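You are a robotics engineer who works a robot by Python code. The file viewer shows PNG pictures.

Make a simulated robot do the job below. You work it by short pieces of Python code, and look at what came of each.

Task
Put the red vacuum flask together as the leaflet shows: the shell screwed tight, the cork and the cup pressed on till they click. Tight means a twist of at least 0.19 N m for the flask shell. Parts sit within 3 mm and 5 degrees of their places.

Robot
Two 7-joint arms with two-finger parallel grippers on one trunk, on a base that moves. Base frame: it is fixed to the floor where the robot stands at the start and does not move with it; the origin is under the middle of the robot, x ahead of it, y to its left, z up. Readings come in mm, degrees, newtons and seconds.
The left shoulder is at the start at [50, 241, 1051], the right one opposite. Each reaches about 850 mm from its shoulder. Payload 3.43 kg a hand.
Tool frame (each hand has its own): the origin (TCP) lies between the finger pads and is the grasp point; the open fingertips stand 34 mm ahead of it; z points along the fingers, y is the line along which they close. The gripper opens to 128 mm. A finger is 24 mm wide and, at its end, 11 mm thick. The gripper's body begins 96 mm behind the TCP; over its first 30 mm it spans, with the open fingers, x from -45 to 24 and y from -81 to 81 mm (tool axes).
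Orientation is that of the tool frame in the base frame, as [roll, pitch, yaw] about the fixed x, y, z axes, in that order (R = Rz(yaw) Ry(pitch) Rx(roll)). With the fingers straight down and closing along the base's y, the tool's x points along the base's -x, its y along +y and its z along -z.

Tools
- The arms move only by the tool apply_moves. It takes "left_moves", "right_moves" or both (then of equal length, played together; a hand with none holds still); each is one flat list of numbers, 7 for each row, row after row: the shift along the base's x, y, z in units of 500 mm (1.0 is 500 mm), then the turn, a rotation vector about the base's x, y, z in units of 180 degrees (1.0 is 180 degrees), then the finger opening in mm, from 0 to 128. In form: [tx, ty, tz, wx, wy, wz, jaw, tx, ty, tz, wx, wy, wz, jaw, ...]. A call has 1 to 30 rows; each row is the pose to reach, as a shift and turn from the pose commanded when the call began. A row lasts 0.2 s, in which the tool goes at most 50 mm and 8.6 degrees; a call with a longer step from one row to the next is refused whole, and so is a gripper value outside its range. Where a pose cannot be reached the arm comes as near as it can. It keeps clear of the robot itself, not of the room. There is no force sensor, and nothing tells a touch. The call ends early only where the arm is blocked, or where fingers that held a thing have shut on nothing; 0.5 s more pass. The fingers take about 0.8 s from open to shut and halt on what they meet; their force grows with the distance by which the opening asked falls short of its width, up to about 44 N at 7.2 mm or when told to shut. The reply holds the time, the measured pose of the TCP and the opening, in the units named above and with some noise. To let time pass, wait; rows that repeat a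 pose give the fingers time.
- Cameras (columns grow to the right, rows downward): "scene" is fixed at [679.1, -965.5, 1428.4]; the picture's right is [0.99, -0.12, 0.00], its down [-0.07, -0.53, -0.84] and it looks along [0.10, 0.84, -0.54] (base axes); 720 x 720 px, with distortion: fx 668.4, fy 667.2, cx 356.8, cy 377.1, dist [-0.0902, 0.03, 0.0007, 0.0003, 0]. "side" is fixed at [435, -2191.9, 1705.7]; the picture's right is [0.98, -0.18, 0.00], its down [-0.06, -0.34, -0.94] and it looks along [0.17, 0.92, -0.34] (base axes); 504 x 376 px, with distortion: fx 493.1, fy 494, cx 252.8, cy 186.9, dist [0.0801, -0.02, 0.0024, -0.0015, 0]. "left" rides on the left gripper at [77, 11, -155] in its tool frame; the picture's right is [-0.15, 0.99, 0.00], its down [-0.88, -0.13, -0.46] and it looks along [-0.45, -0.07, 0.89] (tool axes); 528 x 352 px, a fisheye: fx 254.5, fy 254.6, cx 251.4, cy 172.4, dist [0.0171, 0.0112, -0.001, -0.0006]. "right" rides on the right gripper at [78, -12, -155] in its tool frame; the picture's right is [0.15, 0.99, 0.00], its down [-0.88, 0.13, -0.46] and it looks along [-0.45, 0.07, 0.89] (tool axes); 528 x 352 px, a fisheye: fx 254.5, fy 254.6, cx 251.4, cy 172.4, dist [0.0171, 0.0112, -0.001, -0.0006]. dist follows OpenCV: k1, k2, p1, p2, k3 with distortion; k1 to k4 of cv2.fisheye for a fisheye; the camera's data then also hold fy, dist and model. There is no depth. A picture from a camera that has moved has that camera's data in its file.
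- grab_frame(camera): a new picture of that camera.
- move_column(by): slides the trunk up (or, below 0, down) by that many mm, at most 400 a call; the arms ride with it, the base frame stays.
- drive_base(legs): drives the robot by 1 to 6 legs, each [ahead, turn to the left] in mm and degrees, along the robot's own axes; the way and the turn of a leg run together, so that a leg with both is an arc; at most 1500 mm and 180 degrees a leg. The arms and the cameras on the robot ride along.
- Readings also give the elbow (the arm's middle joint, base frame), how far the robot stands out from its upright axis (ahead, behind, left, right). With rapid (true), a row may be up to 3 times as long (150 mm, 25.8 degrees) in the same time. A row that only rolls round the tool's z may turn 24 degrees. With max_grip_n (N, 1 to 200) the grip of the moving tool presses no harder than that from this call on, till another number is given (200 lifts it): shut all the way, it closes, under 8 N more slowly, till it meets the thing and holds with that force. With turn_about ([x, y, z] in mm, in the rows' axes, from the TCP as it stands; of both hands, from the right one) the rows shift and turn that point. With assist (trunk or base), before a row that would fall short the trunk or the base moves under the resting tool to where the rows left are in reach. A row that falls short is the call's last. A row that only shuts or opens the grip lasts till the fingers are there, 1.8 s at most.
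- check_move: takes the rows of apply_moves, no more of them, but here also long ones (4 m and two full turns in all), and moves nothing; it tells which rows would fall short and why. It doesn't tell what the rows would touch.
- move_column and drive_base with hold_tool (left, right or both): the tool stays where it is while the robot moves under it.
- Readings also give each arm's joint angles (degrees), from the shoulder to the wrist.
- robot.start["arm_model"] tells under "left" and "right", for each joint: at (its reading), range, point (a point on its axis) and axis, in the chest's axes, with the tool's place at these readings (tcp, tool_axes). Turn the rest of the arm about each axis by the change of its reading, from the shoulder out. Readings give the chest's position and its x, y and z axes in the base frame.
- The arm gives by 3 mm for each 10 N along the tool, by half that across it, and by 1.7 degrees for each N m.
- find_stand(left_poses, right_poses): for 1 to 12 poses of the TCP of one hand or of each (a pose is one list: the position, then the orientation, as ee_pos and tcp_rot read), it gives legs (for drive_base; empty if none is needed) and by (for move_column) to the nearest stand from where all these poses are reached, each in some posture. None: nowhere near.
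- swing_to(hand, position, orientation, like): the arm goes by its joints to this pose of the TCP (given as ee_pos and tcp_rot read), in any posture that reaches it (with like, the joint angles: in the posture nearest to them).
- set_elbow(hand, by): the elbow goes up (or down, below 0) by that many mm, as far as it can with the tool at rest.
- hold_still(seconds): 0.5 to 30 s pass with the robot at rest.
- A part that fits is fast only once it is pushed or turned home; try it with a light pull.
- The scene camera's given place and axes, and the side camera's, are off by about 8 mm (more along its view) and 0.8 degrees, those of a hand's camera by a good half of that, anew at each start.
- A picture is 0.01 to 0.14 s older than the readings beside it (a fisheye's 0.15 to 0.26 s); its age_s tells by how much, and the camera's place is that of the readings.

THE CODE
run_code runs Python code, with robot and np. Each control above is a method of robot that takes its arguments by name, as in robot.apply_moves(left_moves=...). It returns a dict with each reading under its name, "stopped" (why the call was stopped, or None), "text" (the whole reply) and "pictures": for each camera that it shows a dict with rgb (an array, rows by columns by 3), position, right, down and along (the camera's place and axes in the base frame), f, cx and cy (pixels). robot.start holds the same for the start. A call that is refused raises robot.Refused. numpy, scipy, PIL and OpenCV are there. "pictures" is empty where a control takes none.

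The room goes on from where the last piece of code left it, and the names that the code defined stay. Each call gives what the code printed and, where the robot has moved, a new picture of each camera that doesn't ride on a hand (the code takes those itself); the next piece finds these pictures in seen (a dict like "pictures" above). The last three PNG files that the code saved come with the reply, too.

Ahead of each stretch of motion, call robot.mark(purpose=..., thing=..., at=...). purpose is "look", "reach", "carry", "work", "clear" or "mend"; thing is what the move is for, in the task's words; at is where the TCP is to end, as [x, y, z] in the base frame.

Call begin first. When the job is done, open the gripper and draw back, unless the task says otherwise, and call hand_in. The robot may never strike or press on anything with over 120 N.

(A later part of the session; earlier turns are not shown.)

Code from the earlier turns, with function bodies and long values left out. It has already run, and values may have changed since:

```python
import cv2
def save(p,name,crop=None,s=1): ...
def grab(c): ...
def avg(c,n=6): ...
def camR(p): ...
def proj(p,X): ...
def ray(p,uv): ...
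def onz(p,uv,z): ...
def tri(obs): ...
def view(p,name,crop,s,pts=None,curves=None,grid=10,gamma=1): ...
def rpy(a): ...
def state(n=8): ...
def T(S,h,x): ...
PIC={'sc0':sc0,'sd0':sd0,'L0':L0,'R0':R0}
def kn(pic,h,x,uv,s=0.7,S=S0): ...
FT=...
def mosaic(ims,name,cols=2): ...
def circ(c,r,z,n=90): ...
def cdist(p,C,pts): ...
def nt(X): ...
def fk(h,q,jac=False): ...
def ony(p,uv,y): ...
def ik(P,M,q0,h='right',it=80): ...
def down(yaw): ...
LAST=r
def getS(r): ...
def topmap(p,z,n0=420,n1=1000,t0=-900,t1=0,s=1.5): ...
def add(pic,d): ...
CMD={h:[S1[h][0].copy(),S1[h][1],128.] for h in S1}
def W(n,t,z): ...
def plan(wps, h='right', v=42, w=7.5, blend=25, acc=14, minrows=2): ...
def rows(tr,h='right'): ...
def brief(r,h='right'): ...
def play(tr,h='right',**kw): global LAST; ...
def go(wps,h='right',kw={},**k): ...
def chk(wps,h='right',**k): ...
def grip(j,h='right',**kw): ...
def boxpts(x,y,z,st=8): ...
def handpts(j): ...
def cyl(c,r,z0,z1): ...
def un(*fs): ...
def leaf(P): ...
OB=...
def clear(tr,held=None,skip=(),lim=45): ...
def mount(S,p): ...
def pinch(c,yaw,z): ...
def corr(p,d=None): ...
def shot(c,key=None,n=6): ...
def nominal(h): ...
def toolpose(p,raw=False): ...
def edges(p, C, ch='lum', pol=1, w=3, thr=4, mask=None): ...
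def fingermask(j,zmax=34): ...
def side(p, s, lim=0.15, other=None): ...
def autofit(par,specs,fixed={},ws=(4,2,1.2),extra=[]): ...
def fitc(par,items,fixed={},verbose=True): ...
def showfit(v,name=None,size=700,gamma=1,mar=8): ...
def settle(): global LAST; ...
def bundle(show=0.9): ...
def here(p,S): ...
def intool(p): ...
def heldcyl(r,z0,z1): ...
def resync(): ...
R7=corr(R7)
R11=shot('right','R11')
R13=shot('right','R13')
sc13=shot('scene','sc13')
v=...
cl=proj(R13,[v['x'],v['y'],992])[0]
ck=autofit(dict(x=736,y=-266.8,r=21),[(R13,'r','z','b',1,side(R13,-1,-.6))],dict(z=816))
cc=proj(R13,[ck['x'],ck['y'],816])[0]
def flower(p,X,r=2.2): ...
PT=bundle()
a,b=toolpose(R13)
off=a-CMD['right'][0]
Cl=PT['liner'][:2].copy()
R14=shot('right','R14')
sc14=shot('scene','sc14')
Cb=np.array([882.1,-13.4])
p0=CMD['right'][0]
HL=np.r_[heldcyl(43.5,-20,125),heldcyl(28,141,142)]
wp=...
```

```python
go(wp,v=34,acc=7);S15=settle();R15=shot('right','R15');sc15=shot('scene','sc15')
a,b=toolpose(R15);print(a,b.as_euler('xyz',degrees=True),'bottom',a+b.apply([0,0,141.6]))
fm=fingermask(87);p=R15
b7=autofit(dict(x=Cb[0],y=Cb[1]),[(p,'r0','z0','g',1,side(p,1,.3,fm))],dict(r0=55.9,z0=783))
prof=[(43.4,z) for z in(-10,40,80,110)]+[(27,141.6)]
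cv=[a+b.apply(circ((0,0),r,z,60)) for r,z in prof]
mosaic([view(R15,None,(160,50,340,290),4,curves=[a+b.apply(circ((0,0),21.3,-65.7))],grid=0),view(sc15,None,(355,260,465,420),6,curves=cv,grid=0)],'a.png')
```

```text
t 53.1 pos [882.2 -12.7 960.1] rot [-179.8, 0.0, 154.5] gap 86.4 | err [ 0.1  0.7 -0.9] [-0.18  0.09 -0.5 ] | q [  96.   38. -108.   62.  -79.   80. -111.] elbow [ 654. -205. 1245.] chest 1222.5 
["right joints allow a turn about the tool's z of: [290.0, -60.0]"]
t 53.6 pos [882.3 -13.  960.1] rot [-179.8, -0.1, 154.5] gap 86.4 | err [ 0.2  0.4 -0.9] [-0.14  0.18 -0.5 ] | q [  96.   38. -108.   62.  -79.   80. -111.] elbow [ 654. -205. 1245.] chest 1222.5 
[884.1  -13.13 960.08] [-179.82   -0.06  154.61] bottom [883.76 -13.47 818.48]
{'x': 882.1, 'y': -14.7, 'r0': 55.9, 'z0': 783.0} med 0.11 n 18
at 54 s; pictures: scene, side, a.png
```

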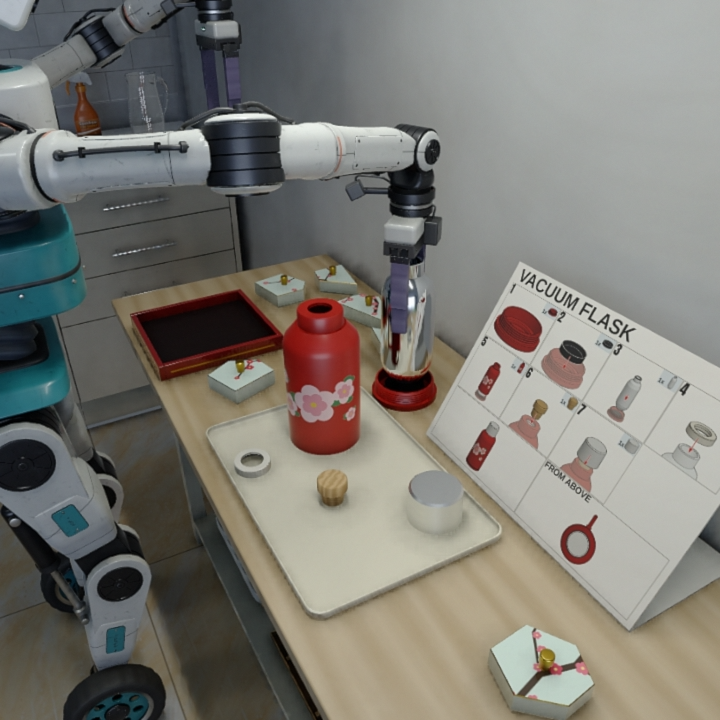

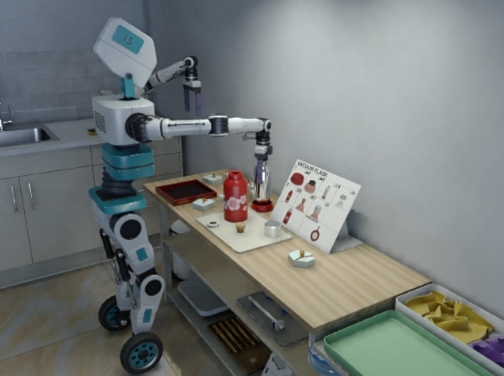

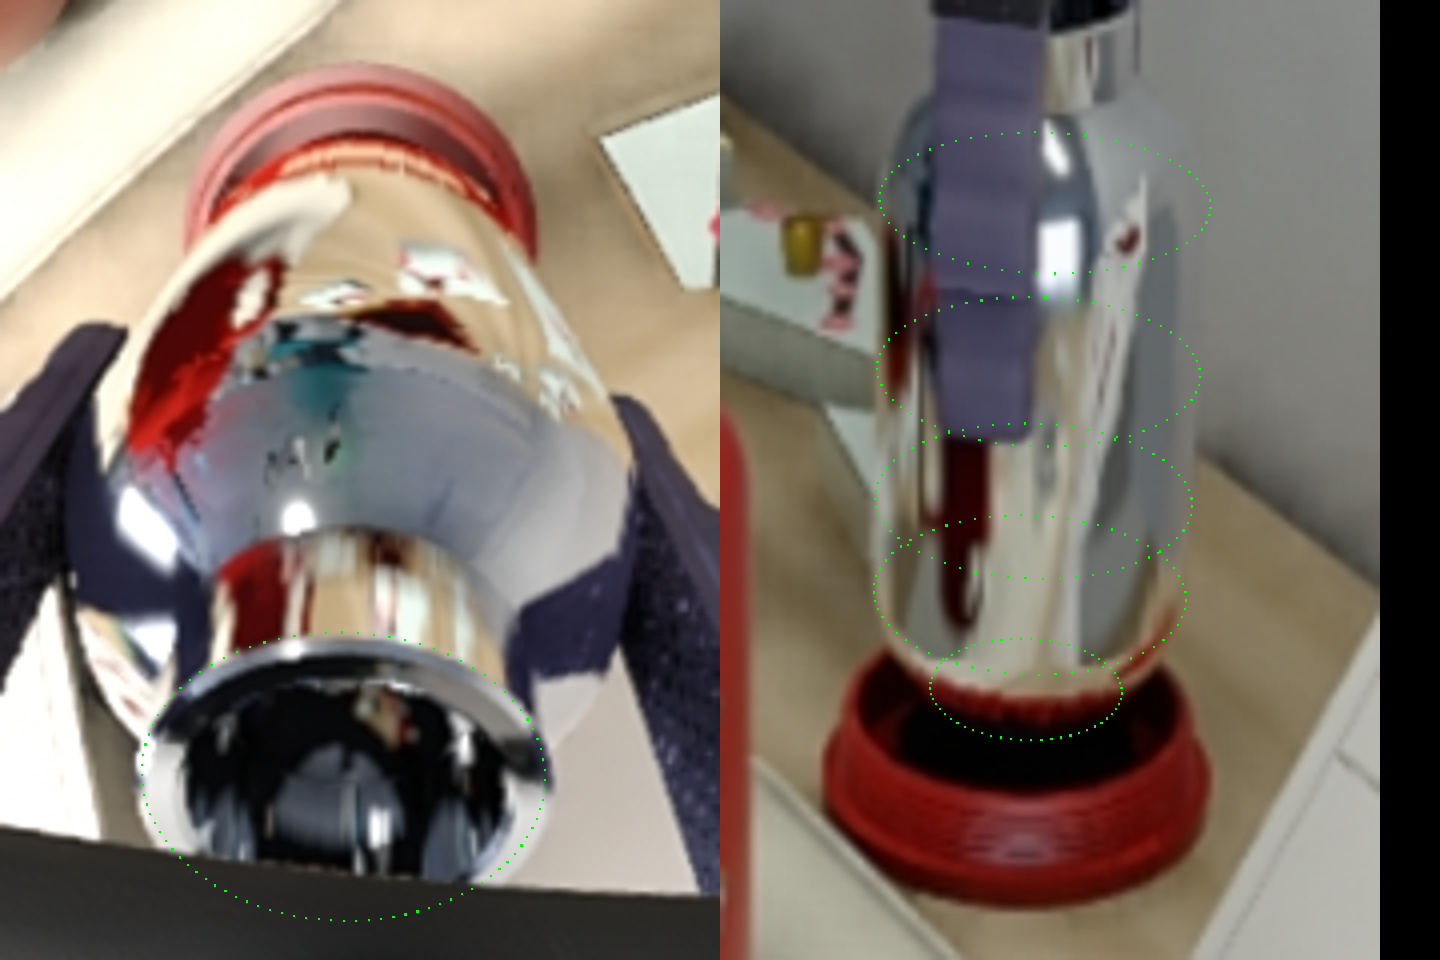

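```python
p0=CMD['right'][0].copy();q0=CMD['right'][1]
d=np.array([-1.6,-.9,0])
play([(p0+d*min(1,k/2+.5)+[0,0,-z],q0,0) for k,z in enumerate([4,11,18,22.5,25,26.7])])
R16=shot('right',None);a,b=toolpose(R16);print(a,b.as_euler('xyz',degrees=True))
robot.mark(purpose='clear',thing='glass liner',at=[882.,-13.,1050.])
grip(102,max_grip_n=200)
R17=shot('right','R17');sc17=shot('scene','sc17');a,b=toolpose(R17);print(a,b.as_euler('xyz',degrees=True))
mosaic([view(R17,None,(160,50,340,290),4,curves=[a+b.apply(circ((0,0),21.3,-65.7))],grid=0),view(sc17,None,(355,260,465,420),6,curves=[circ(Cb,43.4,z,50) for z in(830,880,930)]+[circ(Cb,21.3,999.5,30)],grid=0)],'a.png')
```

```text
t 55.1 pos [879.8 -13.5 936.4] rot [-179.9, 0.0, 154.5] gap 86.4 | err [-0.7  0.8  2.1] [-0.09  0.04 -0.5 ] | q [  94.   38. -108.   62.  -80.   78. -111.] elbow [ 654. -201. 1232.] chest 1222.6 
["right joints allow a turn about the tool's z of: [290.0, -60.0]"]
[880.86 -13.45 935.  ] [-179.85   -0.13  154.57]
t 55.9 pos [879.9 -14.1 934. ] rot [-179.8, 0.0, 155.1] gap 102.0 | err [-0.6  0.2 -0.3] [-0.18  0.08  0.1 ] | q [  93.   38. -108.   62.  -80.   78. -111.] elbow [ 657. -202. 1232.] chest 1222.5 
["right joints allow a turn about the tool's z of: [290.0, -60.0]"]
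[880.41 -12.9  932.31] [-179.89   -0.12  155.05]
at 56 s; pictures: scene, side, a.png
```

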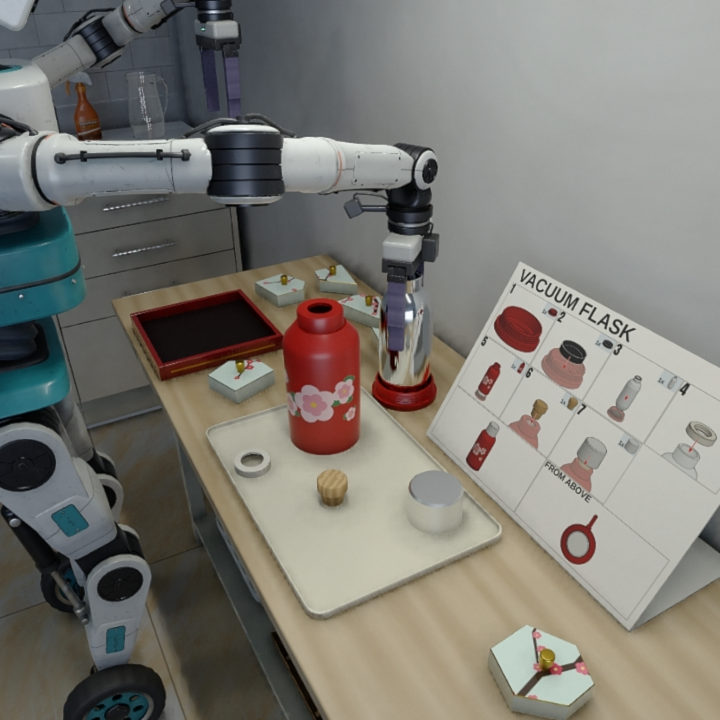

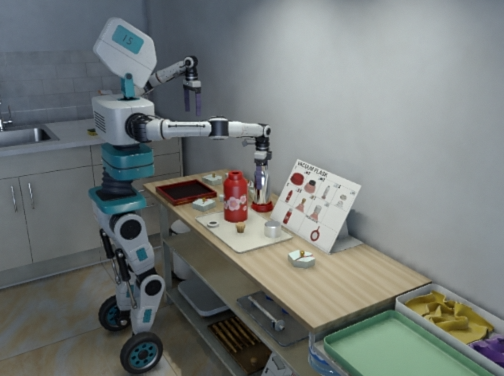

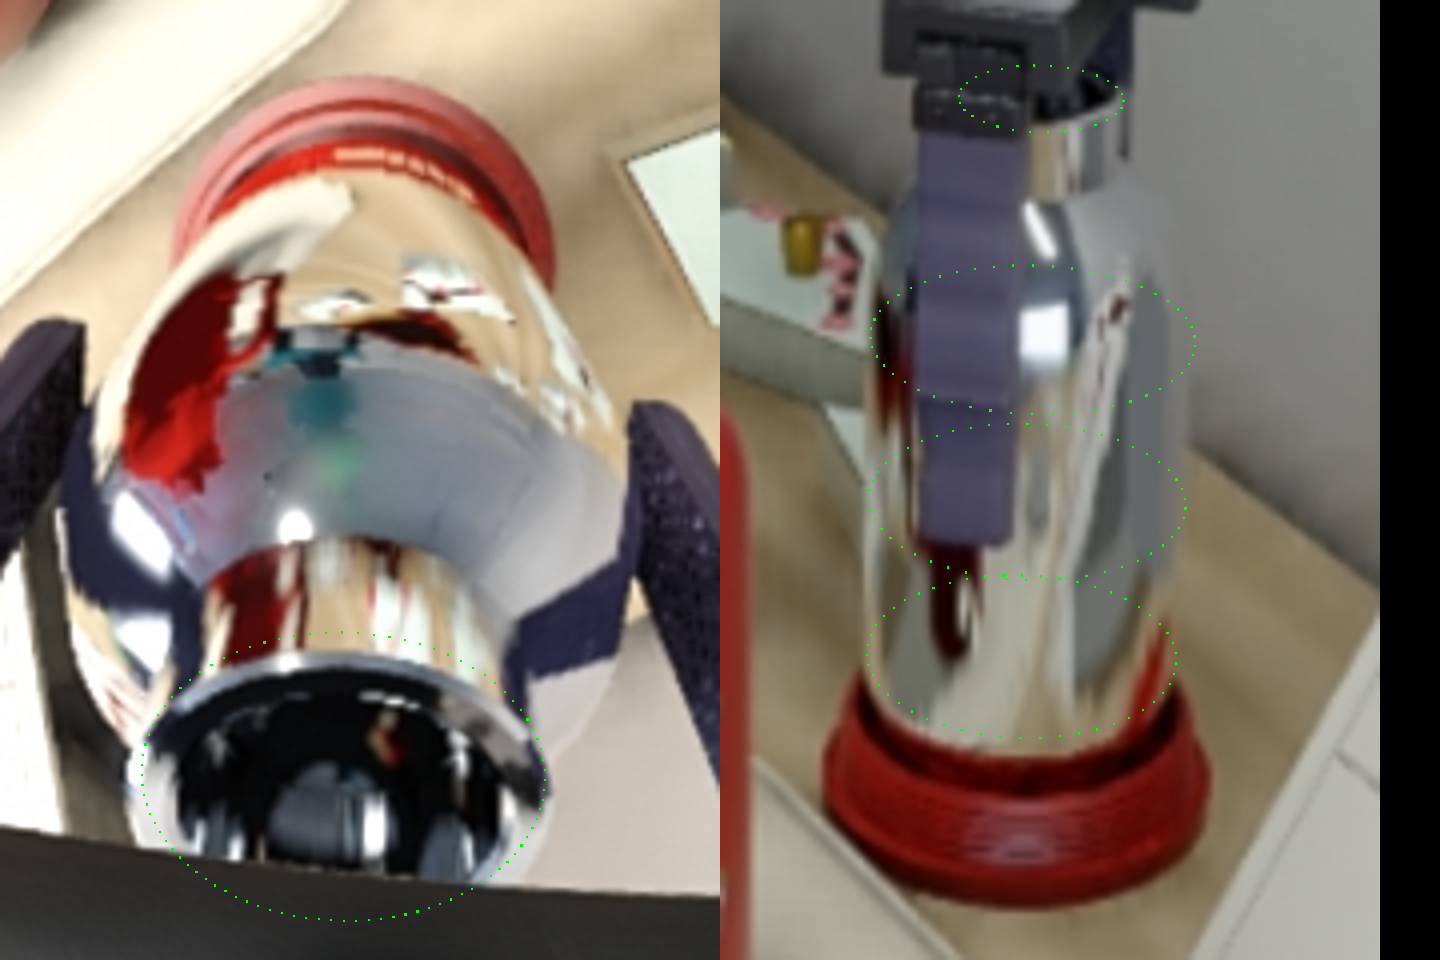

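```python
OB['liner']=un(cyl(Cb,43.6,780,962),cyl(Cb,35,780,976),cyl(Cb,21.5,780,1002))
Cr=PT['ring'][:2].copy();p0=CMD['right'][0].copy()
wp=[(np.r_[p0[:2],1066],None,102),(W(660,-400,1075),down(178),90),(np.r_[Cr,1030],down(200),76),(np.r_[Cr,850],down(200),72)]
clear(plan(wp+[(np.r_[Cr,821],None,None)],v=15,blend=35));chk(wp+[(np.r_[Cr,821],None,None)],blend=35)
tr=plan(wp,blend=35)
```

```text
clear 46 {('liner', 'fing'): (6, 3), ('liner', 'body'): (38, 0), ('shell', 'fing'): (17, 25), ('shell', 'body'): (26, 45), ('ring', 'fing'): (8, 45)}
19 rows: every row is in reach
at 56 s; pictures: scene, side
```

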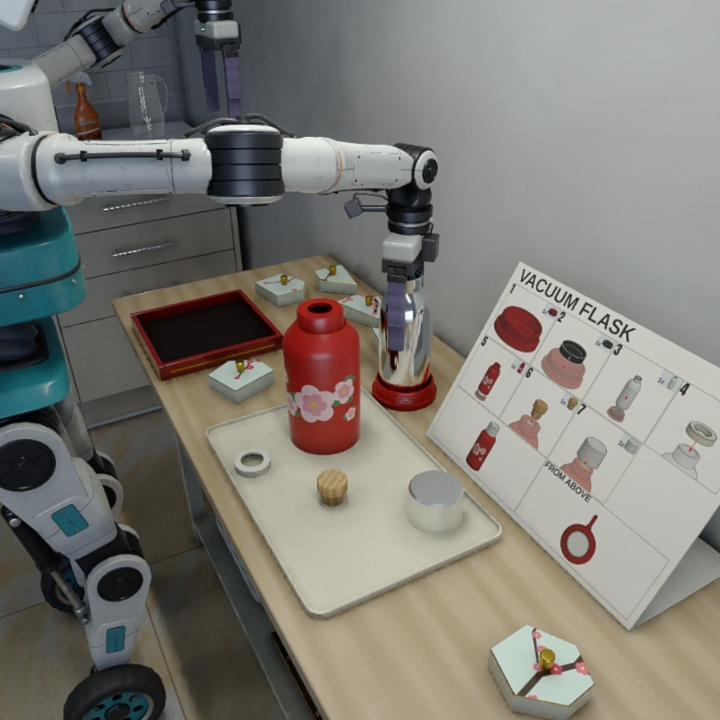

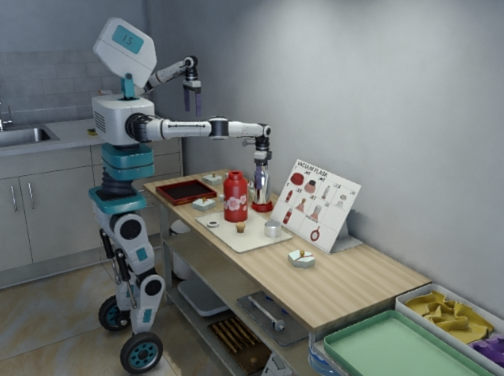

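```python
wp=[(np.r_[p0[:2],1082],None,102),(W(660,-400,1092),down(178),90),(np.r_[Cr,1050],down(200),76),(np.r_[Cr,850],down(200),72)]
robot.mark(purpose='reach',thing='white ring',at=[624.2,-179.1,821.])
go(wp,blend=35);S18=settle();R18=shot('right','R18');sc18=shot('scene','sc18');sd18=shot('side','sd18')
a,b=toolpose(R18);print(a,b.as_euler('xyz',degrees=True))
view(R18,'a.png',(150,60,350,220),7,curves=[circ(Cr,26.3,797.7,40),circ(Cr,16.8,797.7,40)],gamma=2.5)
mosaic([view(sc18,None,(355,255,465,420),6,curves=[circ(Cb,43.4,z,50) for z in(830,880,930)]+[circ(Cb,21.3,1001,30)],grid=0),view(sc18,None,(385,260,435,310),13,curves=[circ(Cb,21.3,1001,30)])],'b.png')
```

```text
t 60.2 pos [ 625.2 -175.3  850.2] rot [-179.8, -0.1, -160.2] gap 72.1 | err [1.03 3.8  0.2 ] [-0.22  0.03 -0.2 ] | q [  92.   88. -122.  127. -109.   67. -136.] elbow [ 489. -412. 1210.] chest 1221.8 
["right joints allow a turn about the tool's z of: [300.0, -30.0]"]
t 60.7 pos [ 625.2 -175.4  850.3] rot [-179.8, 0.0, -160.2] gap 72.1 | err [1.03 3.7  0.3 ] [-0.19 -0.07 -0.2 ] | q [  92.   88. -122.  127. -109.   67. -136.] elbow [ 488. -409. 1210.] chest 1221.8 
[ 626.52 -176.07  850.03] [-179.9    -0.18 -160.32]
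at 61 s; pictures: scene, side, a.png, b.png
```

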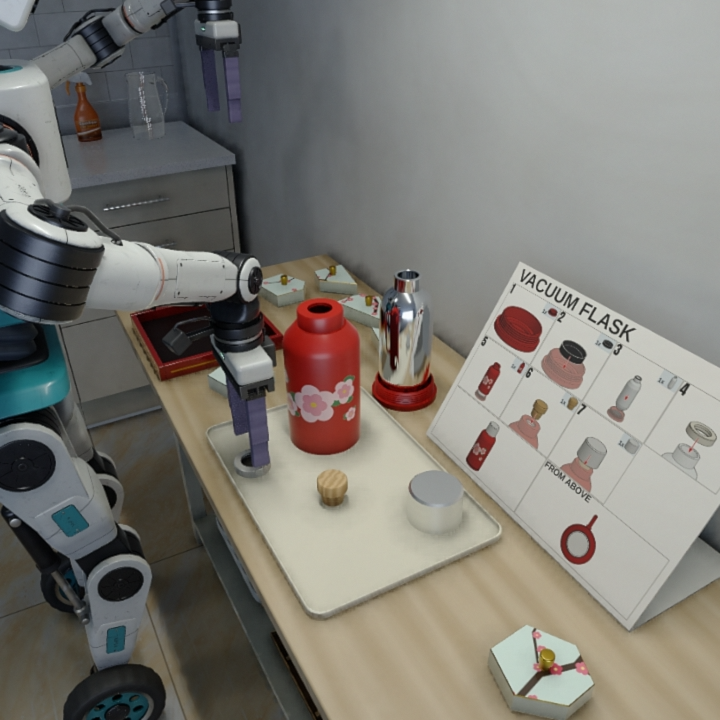

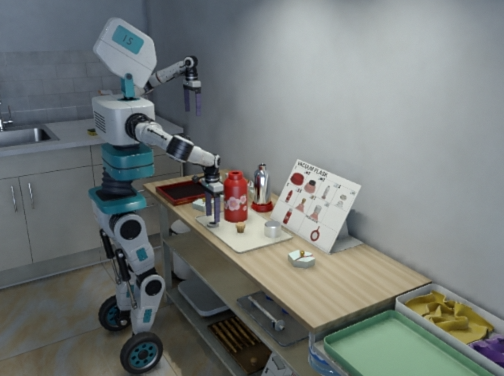

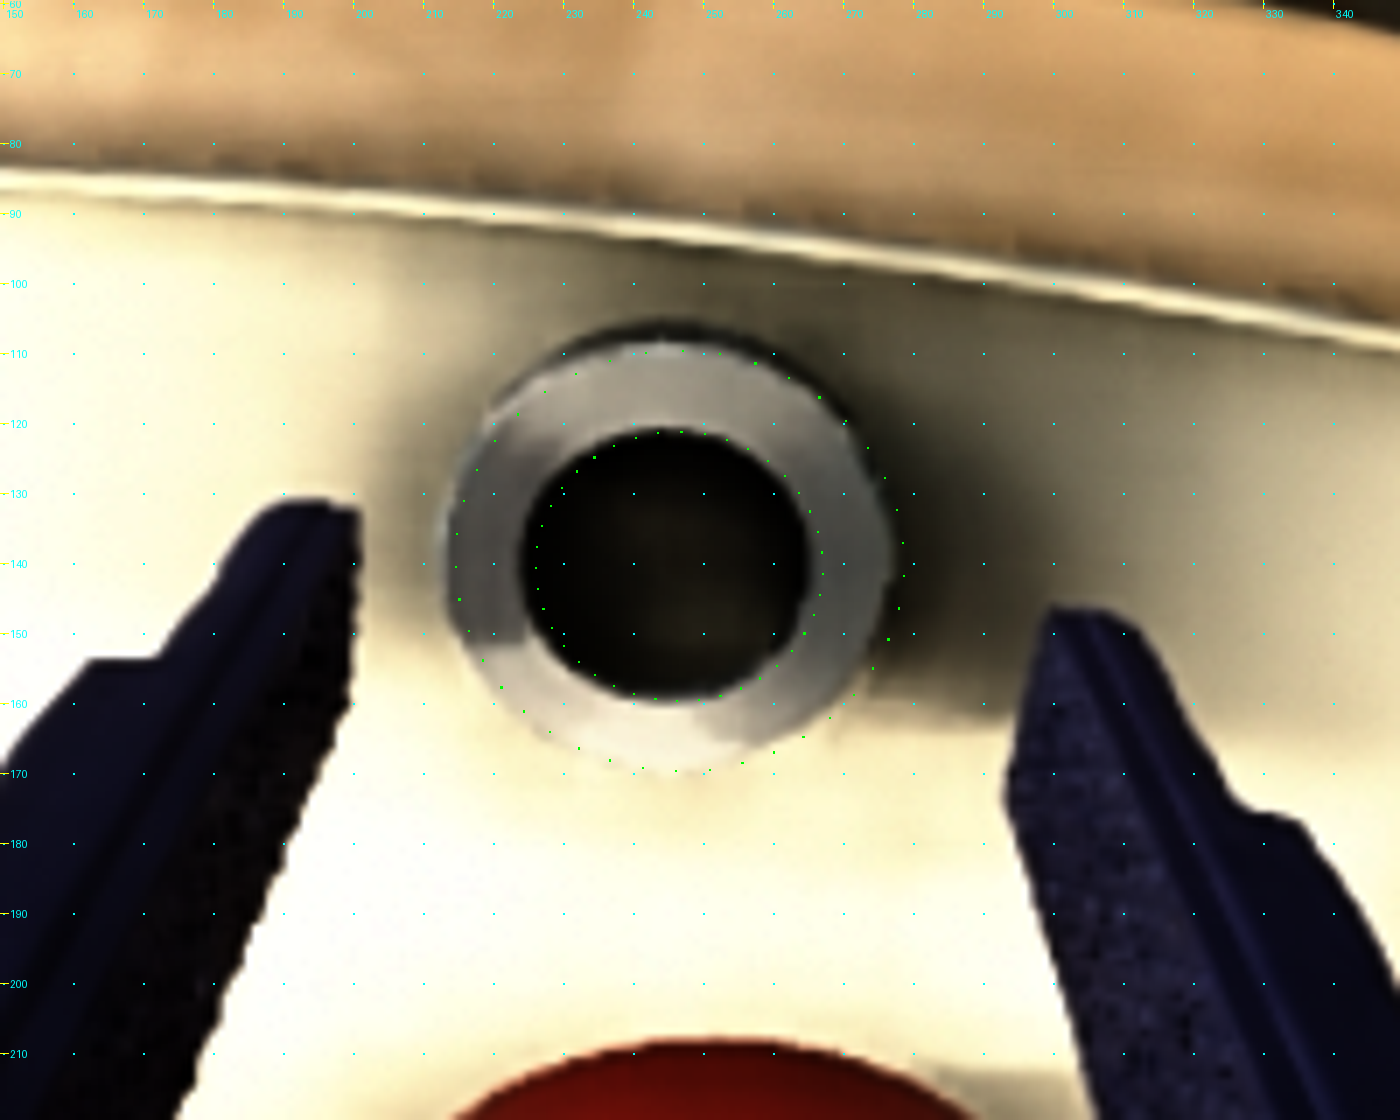

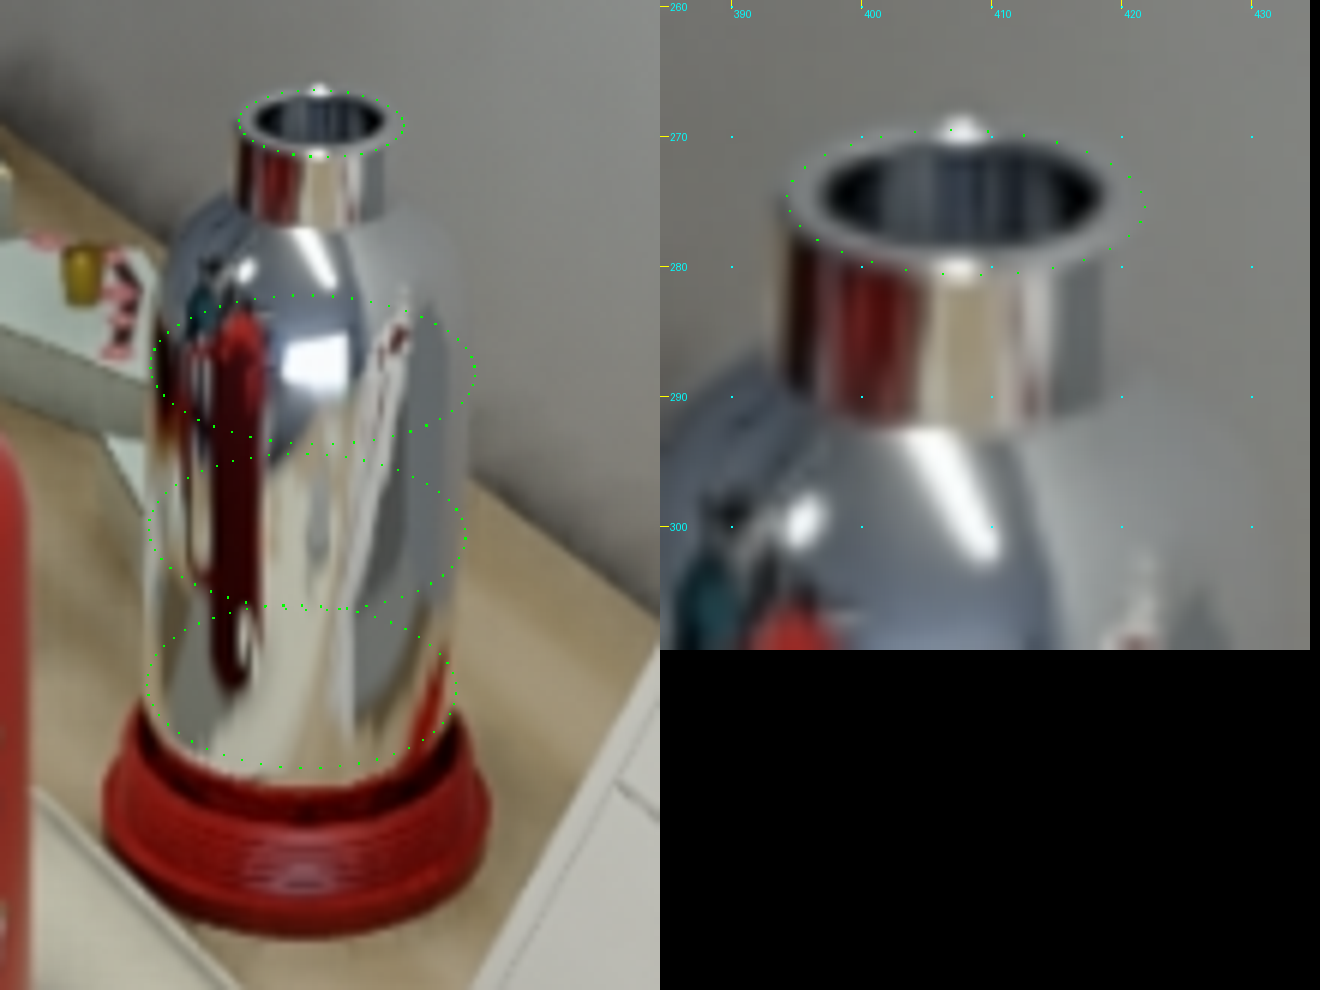

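```python
p=R18
rg=autofit(dict(x=Cr[0],y=Cr[1],ri=16.8),[(p,'ri','z','lum',1,None)],dict(z=797.7))
d=np.r_[rg['x'],rg['y'],821.2]-a;print(d)
go([(CMD['right'][0]+d,None,66)],acc=8)
grip(0,max_grip_n=9)
R19=shot('right','R19');p=intool(R19);a,b=toolpose(R19);print(a,b.as_euler('xyz',degrees=True))
vr=autofit(dict(x=0,y=0,z=-23.5),[(p,'ri','z','lum',1,None)],dict(ri=rg['ri']))
view(R19,'a.png',(150,60,350,220),5,gamma=2)
```

```text
{'x': 624.9, 'y': -180.6, 'ri': 16.8, 'z': 797.7} med 0.1 n 123
[ -1.65  -4.55 -28.83]
t 61.7 pos [ 623.  -182.   820.5] rot [-179.8, -0.1, -160.3] gap 66.4 | err [ 0.49  1.65 -0.67] [-0.22  0.03 -0.3 ] | q [  88.   86. -124.  124. -112.   61. -135.] elbow [ 497. -409. 1207.] chest 1221.8 
["right joints allow a turn about the tool's z of: [300.0, -30.0]"]
t 63.3 pos [ 623.3 -181.9  820.6] rot [-179.8, -0.1, -160.2] gap 53.3 | err [ 0.79  1.75 -0.57] [-0.22  0.03 -0.2 ] | q [  88.   87. -124.  124. -112.   61. -135.] elbow [ 497. -409. 1207.] chest 1221.8 
["right joints allow a turn about the tool's z of: [300.0, -30.0]"]
[ 624.34 -180.31  819.6 ] [-179.96   -0.14 -160.26]
{'x': -1.1, 'y': -0.1, 'z': -23.2, 'ri': 16.8} med 0.11 n 123
at 63 s; pictures: scene, side, a.png
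```

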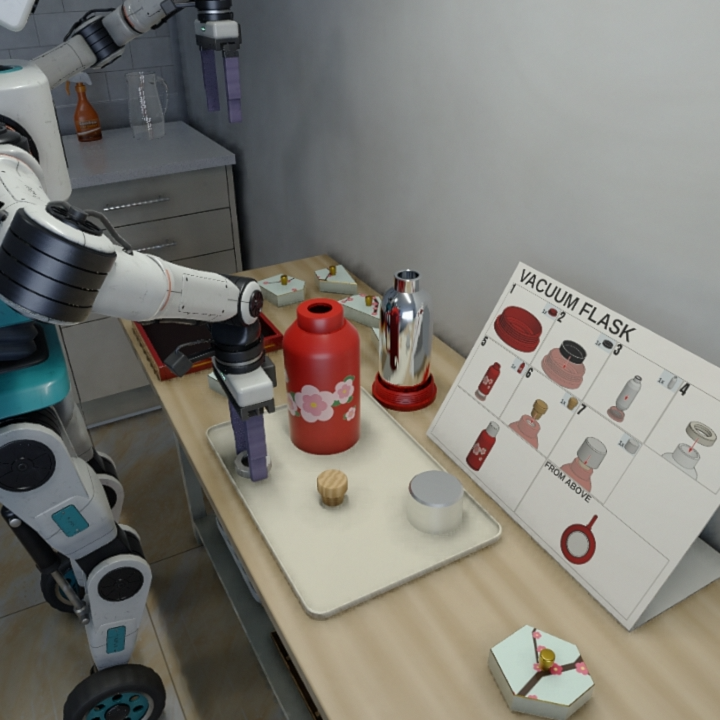

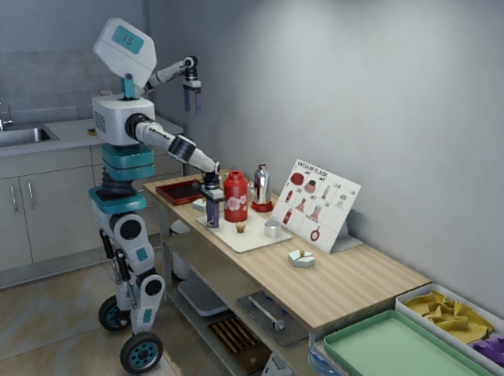

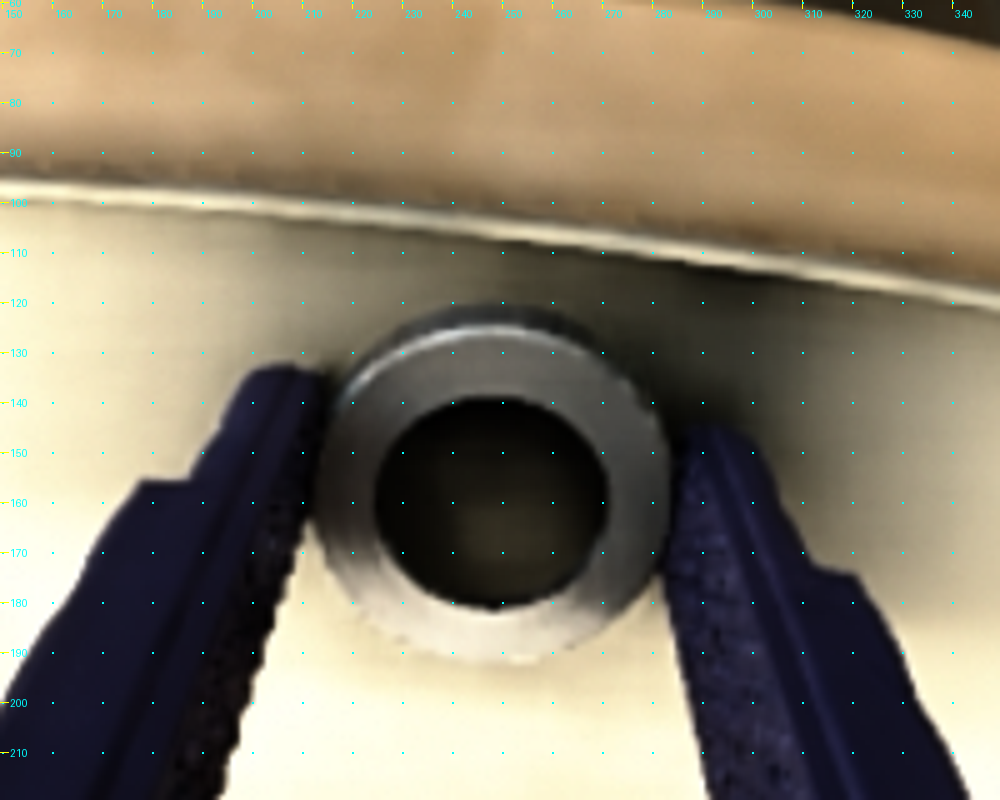

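```python
robot.mark(purpose='carry',thing='white ring',at=[881.,-13.4,1028.])
OB.pop('ring');p0=CMD['right'][0].copy()
Qp=down(165);tgt=np.r_[Cb,0]-Qp.apply([-1.1,0,0])-[1.2,.6,0]
wp=[(np.r_[p0[:2],1055],None,None),(W(660,-385,1092),down(182),None),(tgt+[0,0,1085],Qp,None),(tgt+[0,0,1060],None,None)]
clear(plan(wp,v=15,blend=30),heldcyl(27,23,36))
go(wp,blend=30,acc=8);S20=settle();R20=shot('right','R20');sc20=shot('scene','sc20')
a,b=toolpose(R20);print(a,b.as_euler('xyz',degrees=True),'ring',a+b.apply([-1.1,.1,30]))
view(R20,'a.png',(190,80,305,205),9,curves=[circ(Cb,21.4,1001.8,40),circ(Cb,17.5,1001.8,40),a+b.apply(circ((-1.1,.1),16.8,23.2,24))])
view(sc20,'b.png',(375,230,445,305),13,curves=[circ(Cb,21.3,1001.8,30),a+b.apply(circ((-1.1,.1),26.7,23.2,30))])
```

```text
clear 40 {('shell', 'body'): (29, 0), ('shell', 'held'): (35, 20), ('shell', 'fing'): (39, 21), ('liner', 'held'): (22, 39), ('liner', 'fing'): (24, 39)}
t 67.4 pos [ 879.6  -13.7 1059.2] rot [-179.8, 0.0, 164.8] gap 53.3 | err [-0.24  0.02 -0.8 ] [-0.19  0.05 -0.2 ] | q [ 102.   38.  -98.   62.  -81.   94. -121.] elbow [ 649. -208. 1275.] chest 1221.7 
["right joints allow a turn about the tool's z of: [290.0, -50.0]"]
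t 67.9 pos [ 879.5  -13.6 1059.5] rot [-179.8, 0.1, 164.8] gap 53.3 | err [-0.34  0.12 -0.5 ] [-0.22 -0.04 -0.2 ] | q [ 102.   38.  -98.   62.  -82.   94. -120.] elbow [ 649. -208. 1275.] chest 1221.7 
[ 879.2   -12.94 1060.  ] [-179.91    0.09  164.85] ring [ 880.32  -13.19 1030.  ]
at 68 s; pictures: scene, side, a.png, b.png
```

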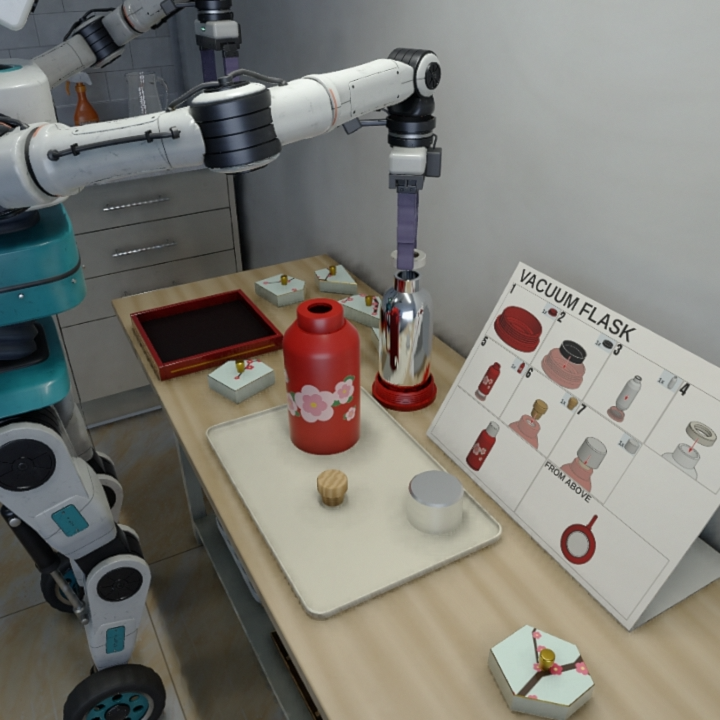

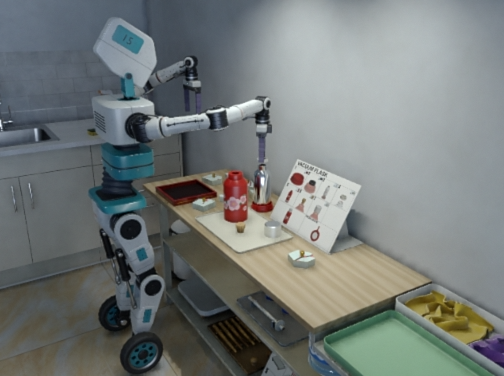

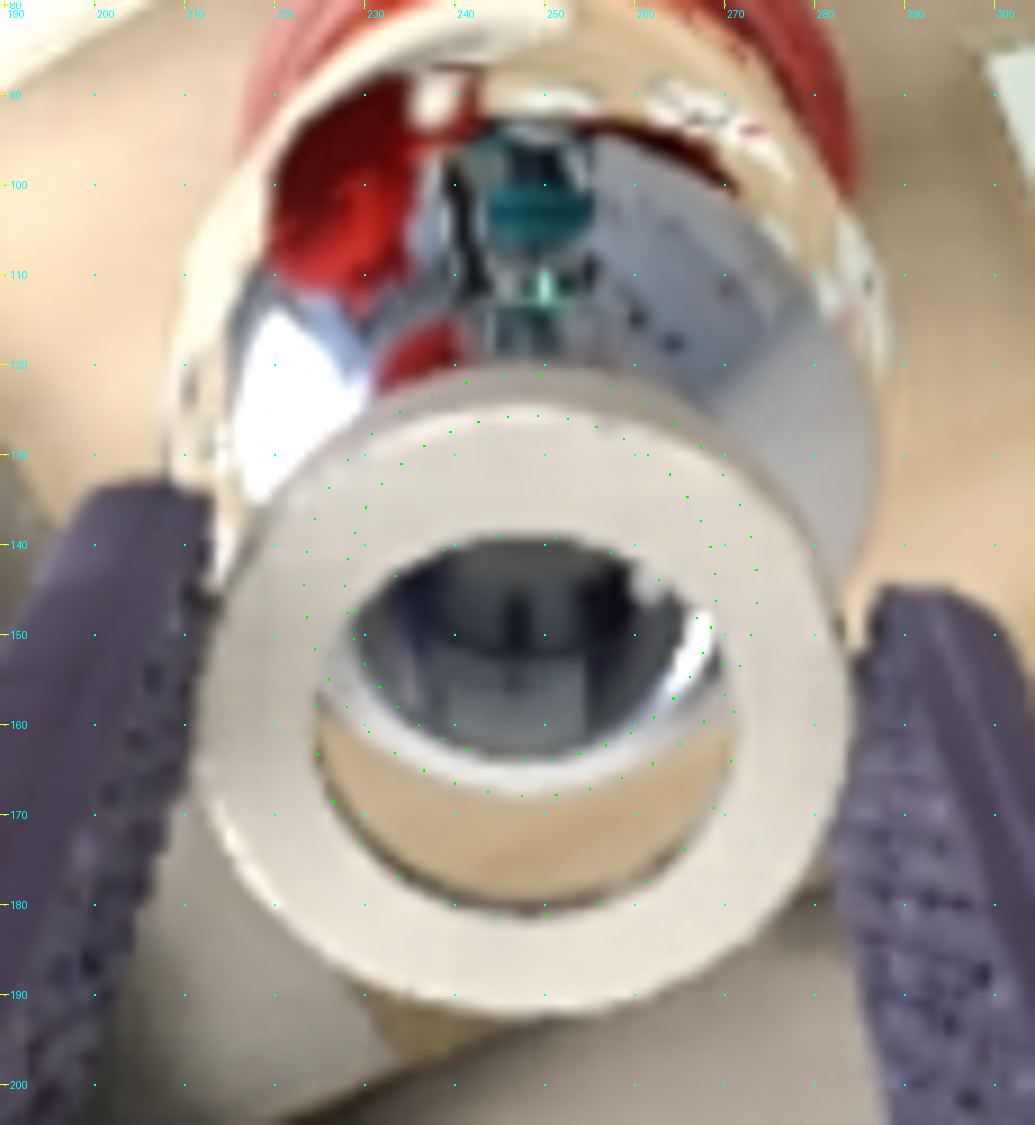

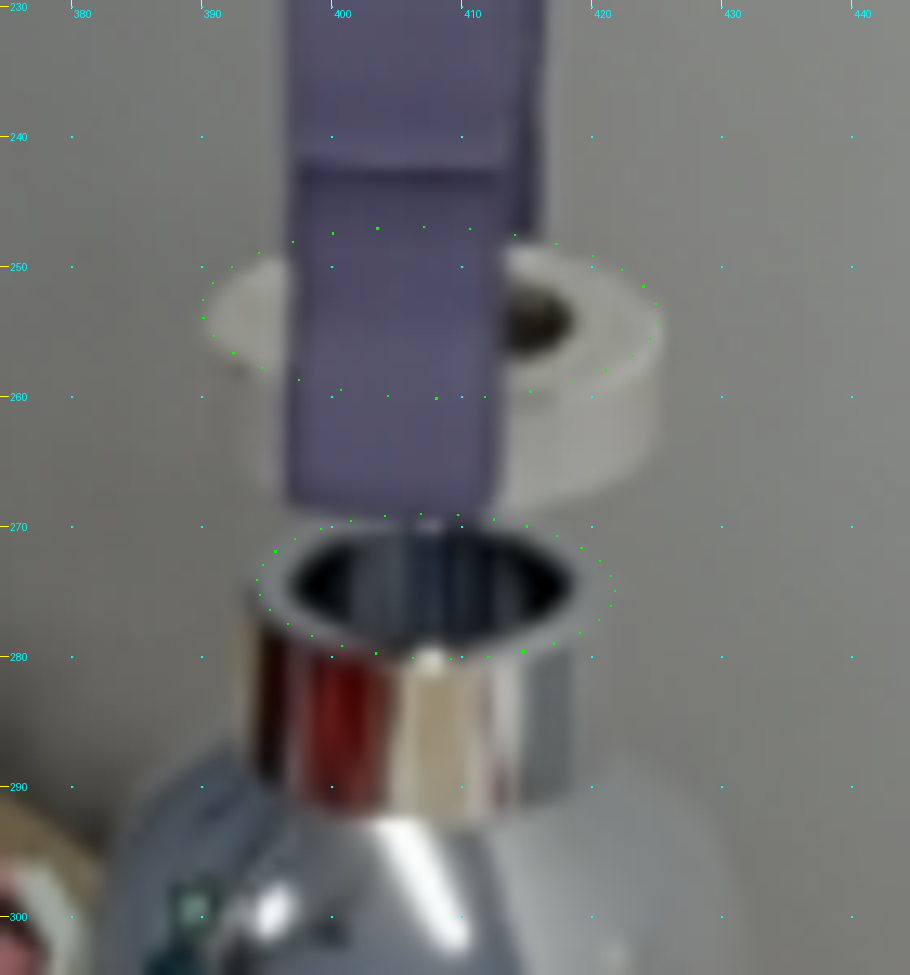

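```python
p0=CMD['right'][0].copy();q0=CMD['right'][1]
d=np.array([1.3,-.4,0])
play([(p0+d+[0,0,-z],q0,0) for k,z in enumerate([5,13,19,23,26.5,29.5,31.2])])
S21=settle();R21=shot('right','R21');sc21=shot('scene','sc21');a,b=toolpose(R21);print(a,b.as_euler('xyz',degrees=True))
p=intool(R21);vr=autofit(dict(x=-1,y=0,z=-23.5),[(p,'ri','z','lum',1,None)],dict(ri=16.8))
mosaic([view(R21,None,(190,80,305,205),6,grid=0),view(sc21,None,(375,240,445,315),10,curves=[circ(Cb,26.7,1005.3,30)])],'a.png')
```

```text
t 69.5 pos [ 880.3  -12.8 1030.9] rot [-179.8, 0.1, 164.8] gap 53.3 | err [-0.84  1.32  2.1 ] [-0.22 -0.04 -0.2 ] | q [  99.   38.  -99.   63.  -82.   91. -120.] elbow [ 650. -207. 1259.] chest 1221.0 
["right joints allow a turn about the tool's z of: [290.0, -50.0]"]
t 70.0 pos [ 880.4  -12.9 1030.8] rot [-179.8, 0.1, 164.8] gap 53.3 | err [-0.74  1.22  2.  ] [-0.22 -0.04 -0.2 ] | q [  99.   38.  -99.   63.  -82.   91. -120.] elbow [ 650. -207. 1259.] chest 1221.0 
[ 881.06  -12.33 1030.18] [-179.98    0.06  164.71]
{'x': -0.4, 'y': -0.0, 'z': -21.8, 'ri': 16.8} med 0.15 n 115
at 70 s; pictures: scene, side, a.png
```

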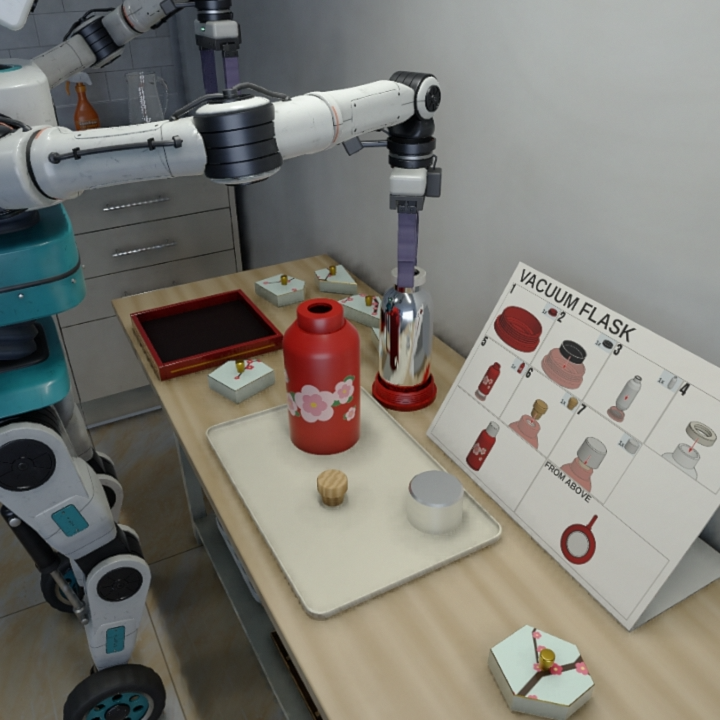

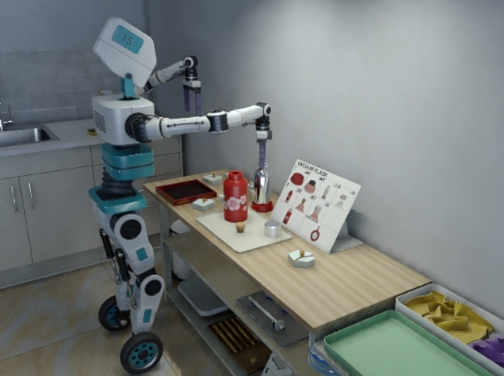

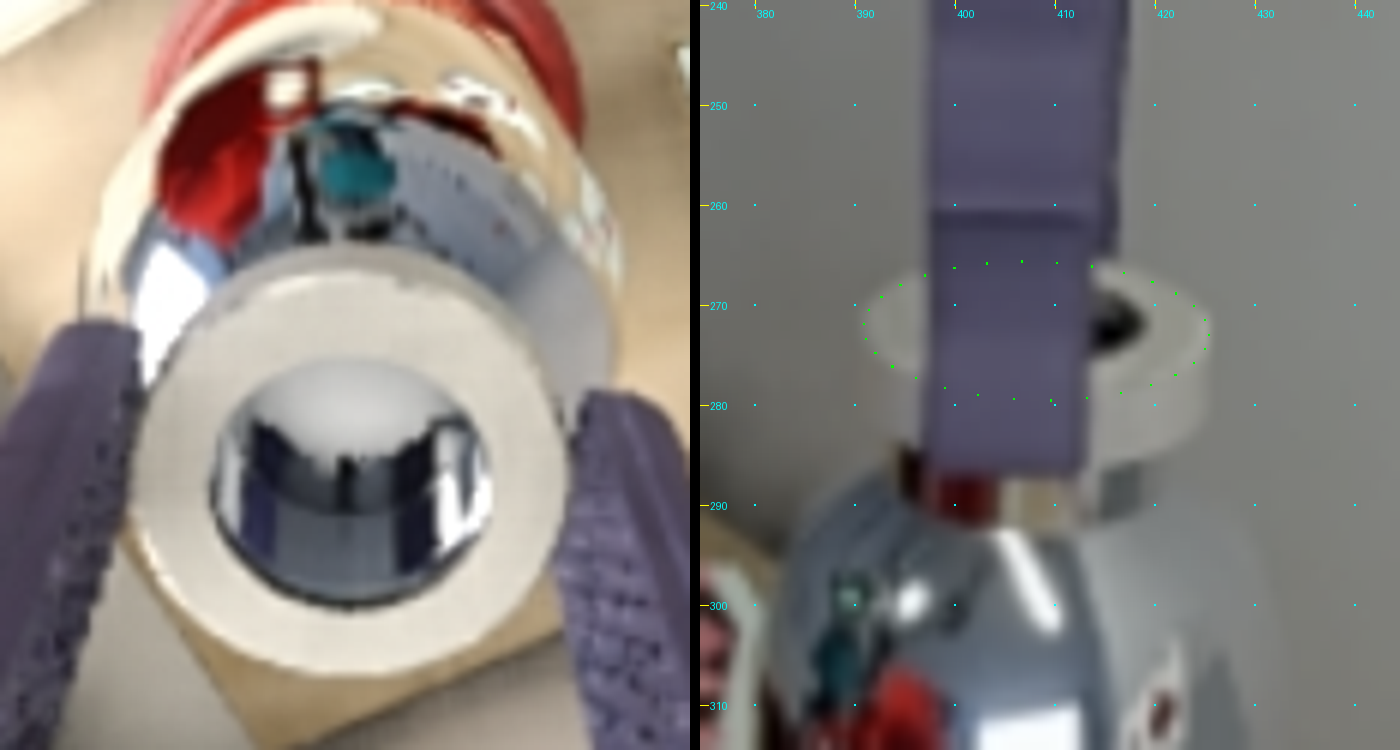

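```python
robot.mark(purpose='clear',thing='white ring',at=[881.,-13.,1070.])
grip(80,max_grip_n=200)
R22=shot('right','R22');sc22=shot('scene','sc22');a,b=toolpose(R22);print(a,b.as_euler('xyz',degrees=True))
mosaic([view(R22,None,(200,105,295,205),8,grid=0,curves=[circ((881.8,-12.8),26.7,1006,40)]),view(sc22,None,(380,250,440,310),12,curves=[circ(Cb,26.7,1006,30)])],'a.png')
```

```text
t 70.8 pos [ 880.1  -12.4 1027.7] rot [-179.7, 0.1, 164.8] gap 80.4 | err [-1.04  1.72 -1.1 ] [-0.32 -0.02 -0.2 ] | q [  99.   39.  -99.   63.  -83.   91. -120.] elbow [ 654. -207. 1264.] chest 1222.1 
["right joints allow a turn about the tool's z of: [290.0, -50.0]"]
[ 882.28  -11.87 1028.55] [-179.91    0.05  164.73]
at 71 s; pictures: scene, side, a.png
```

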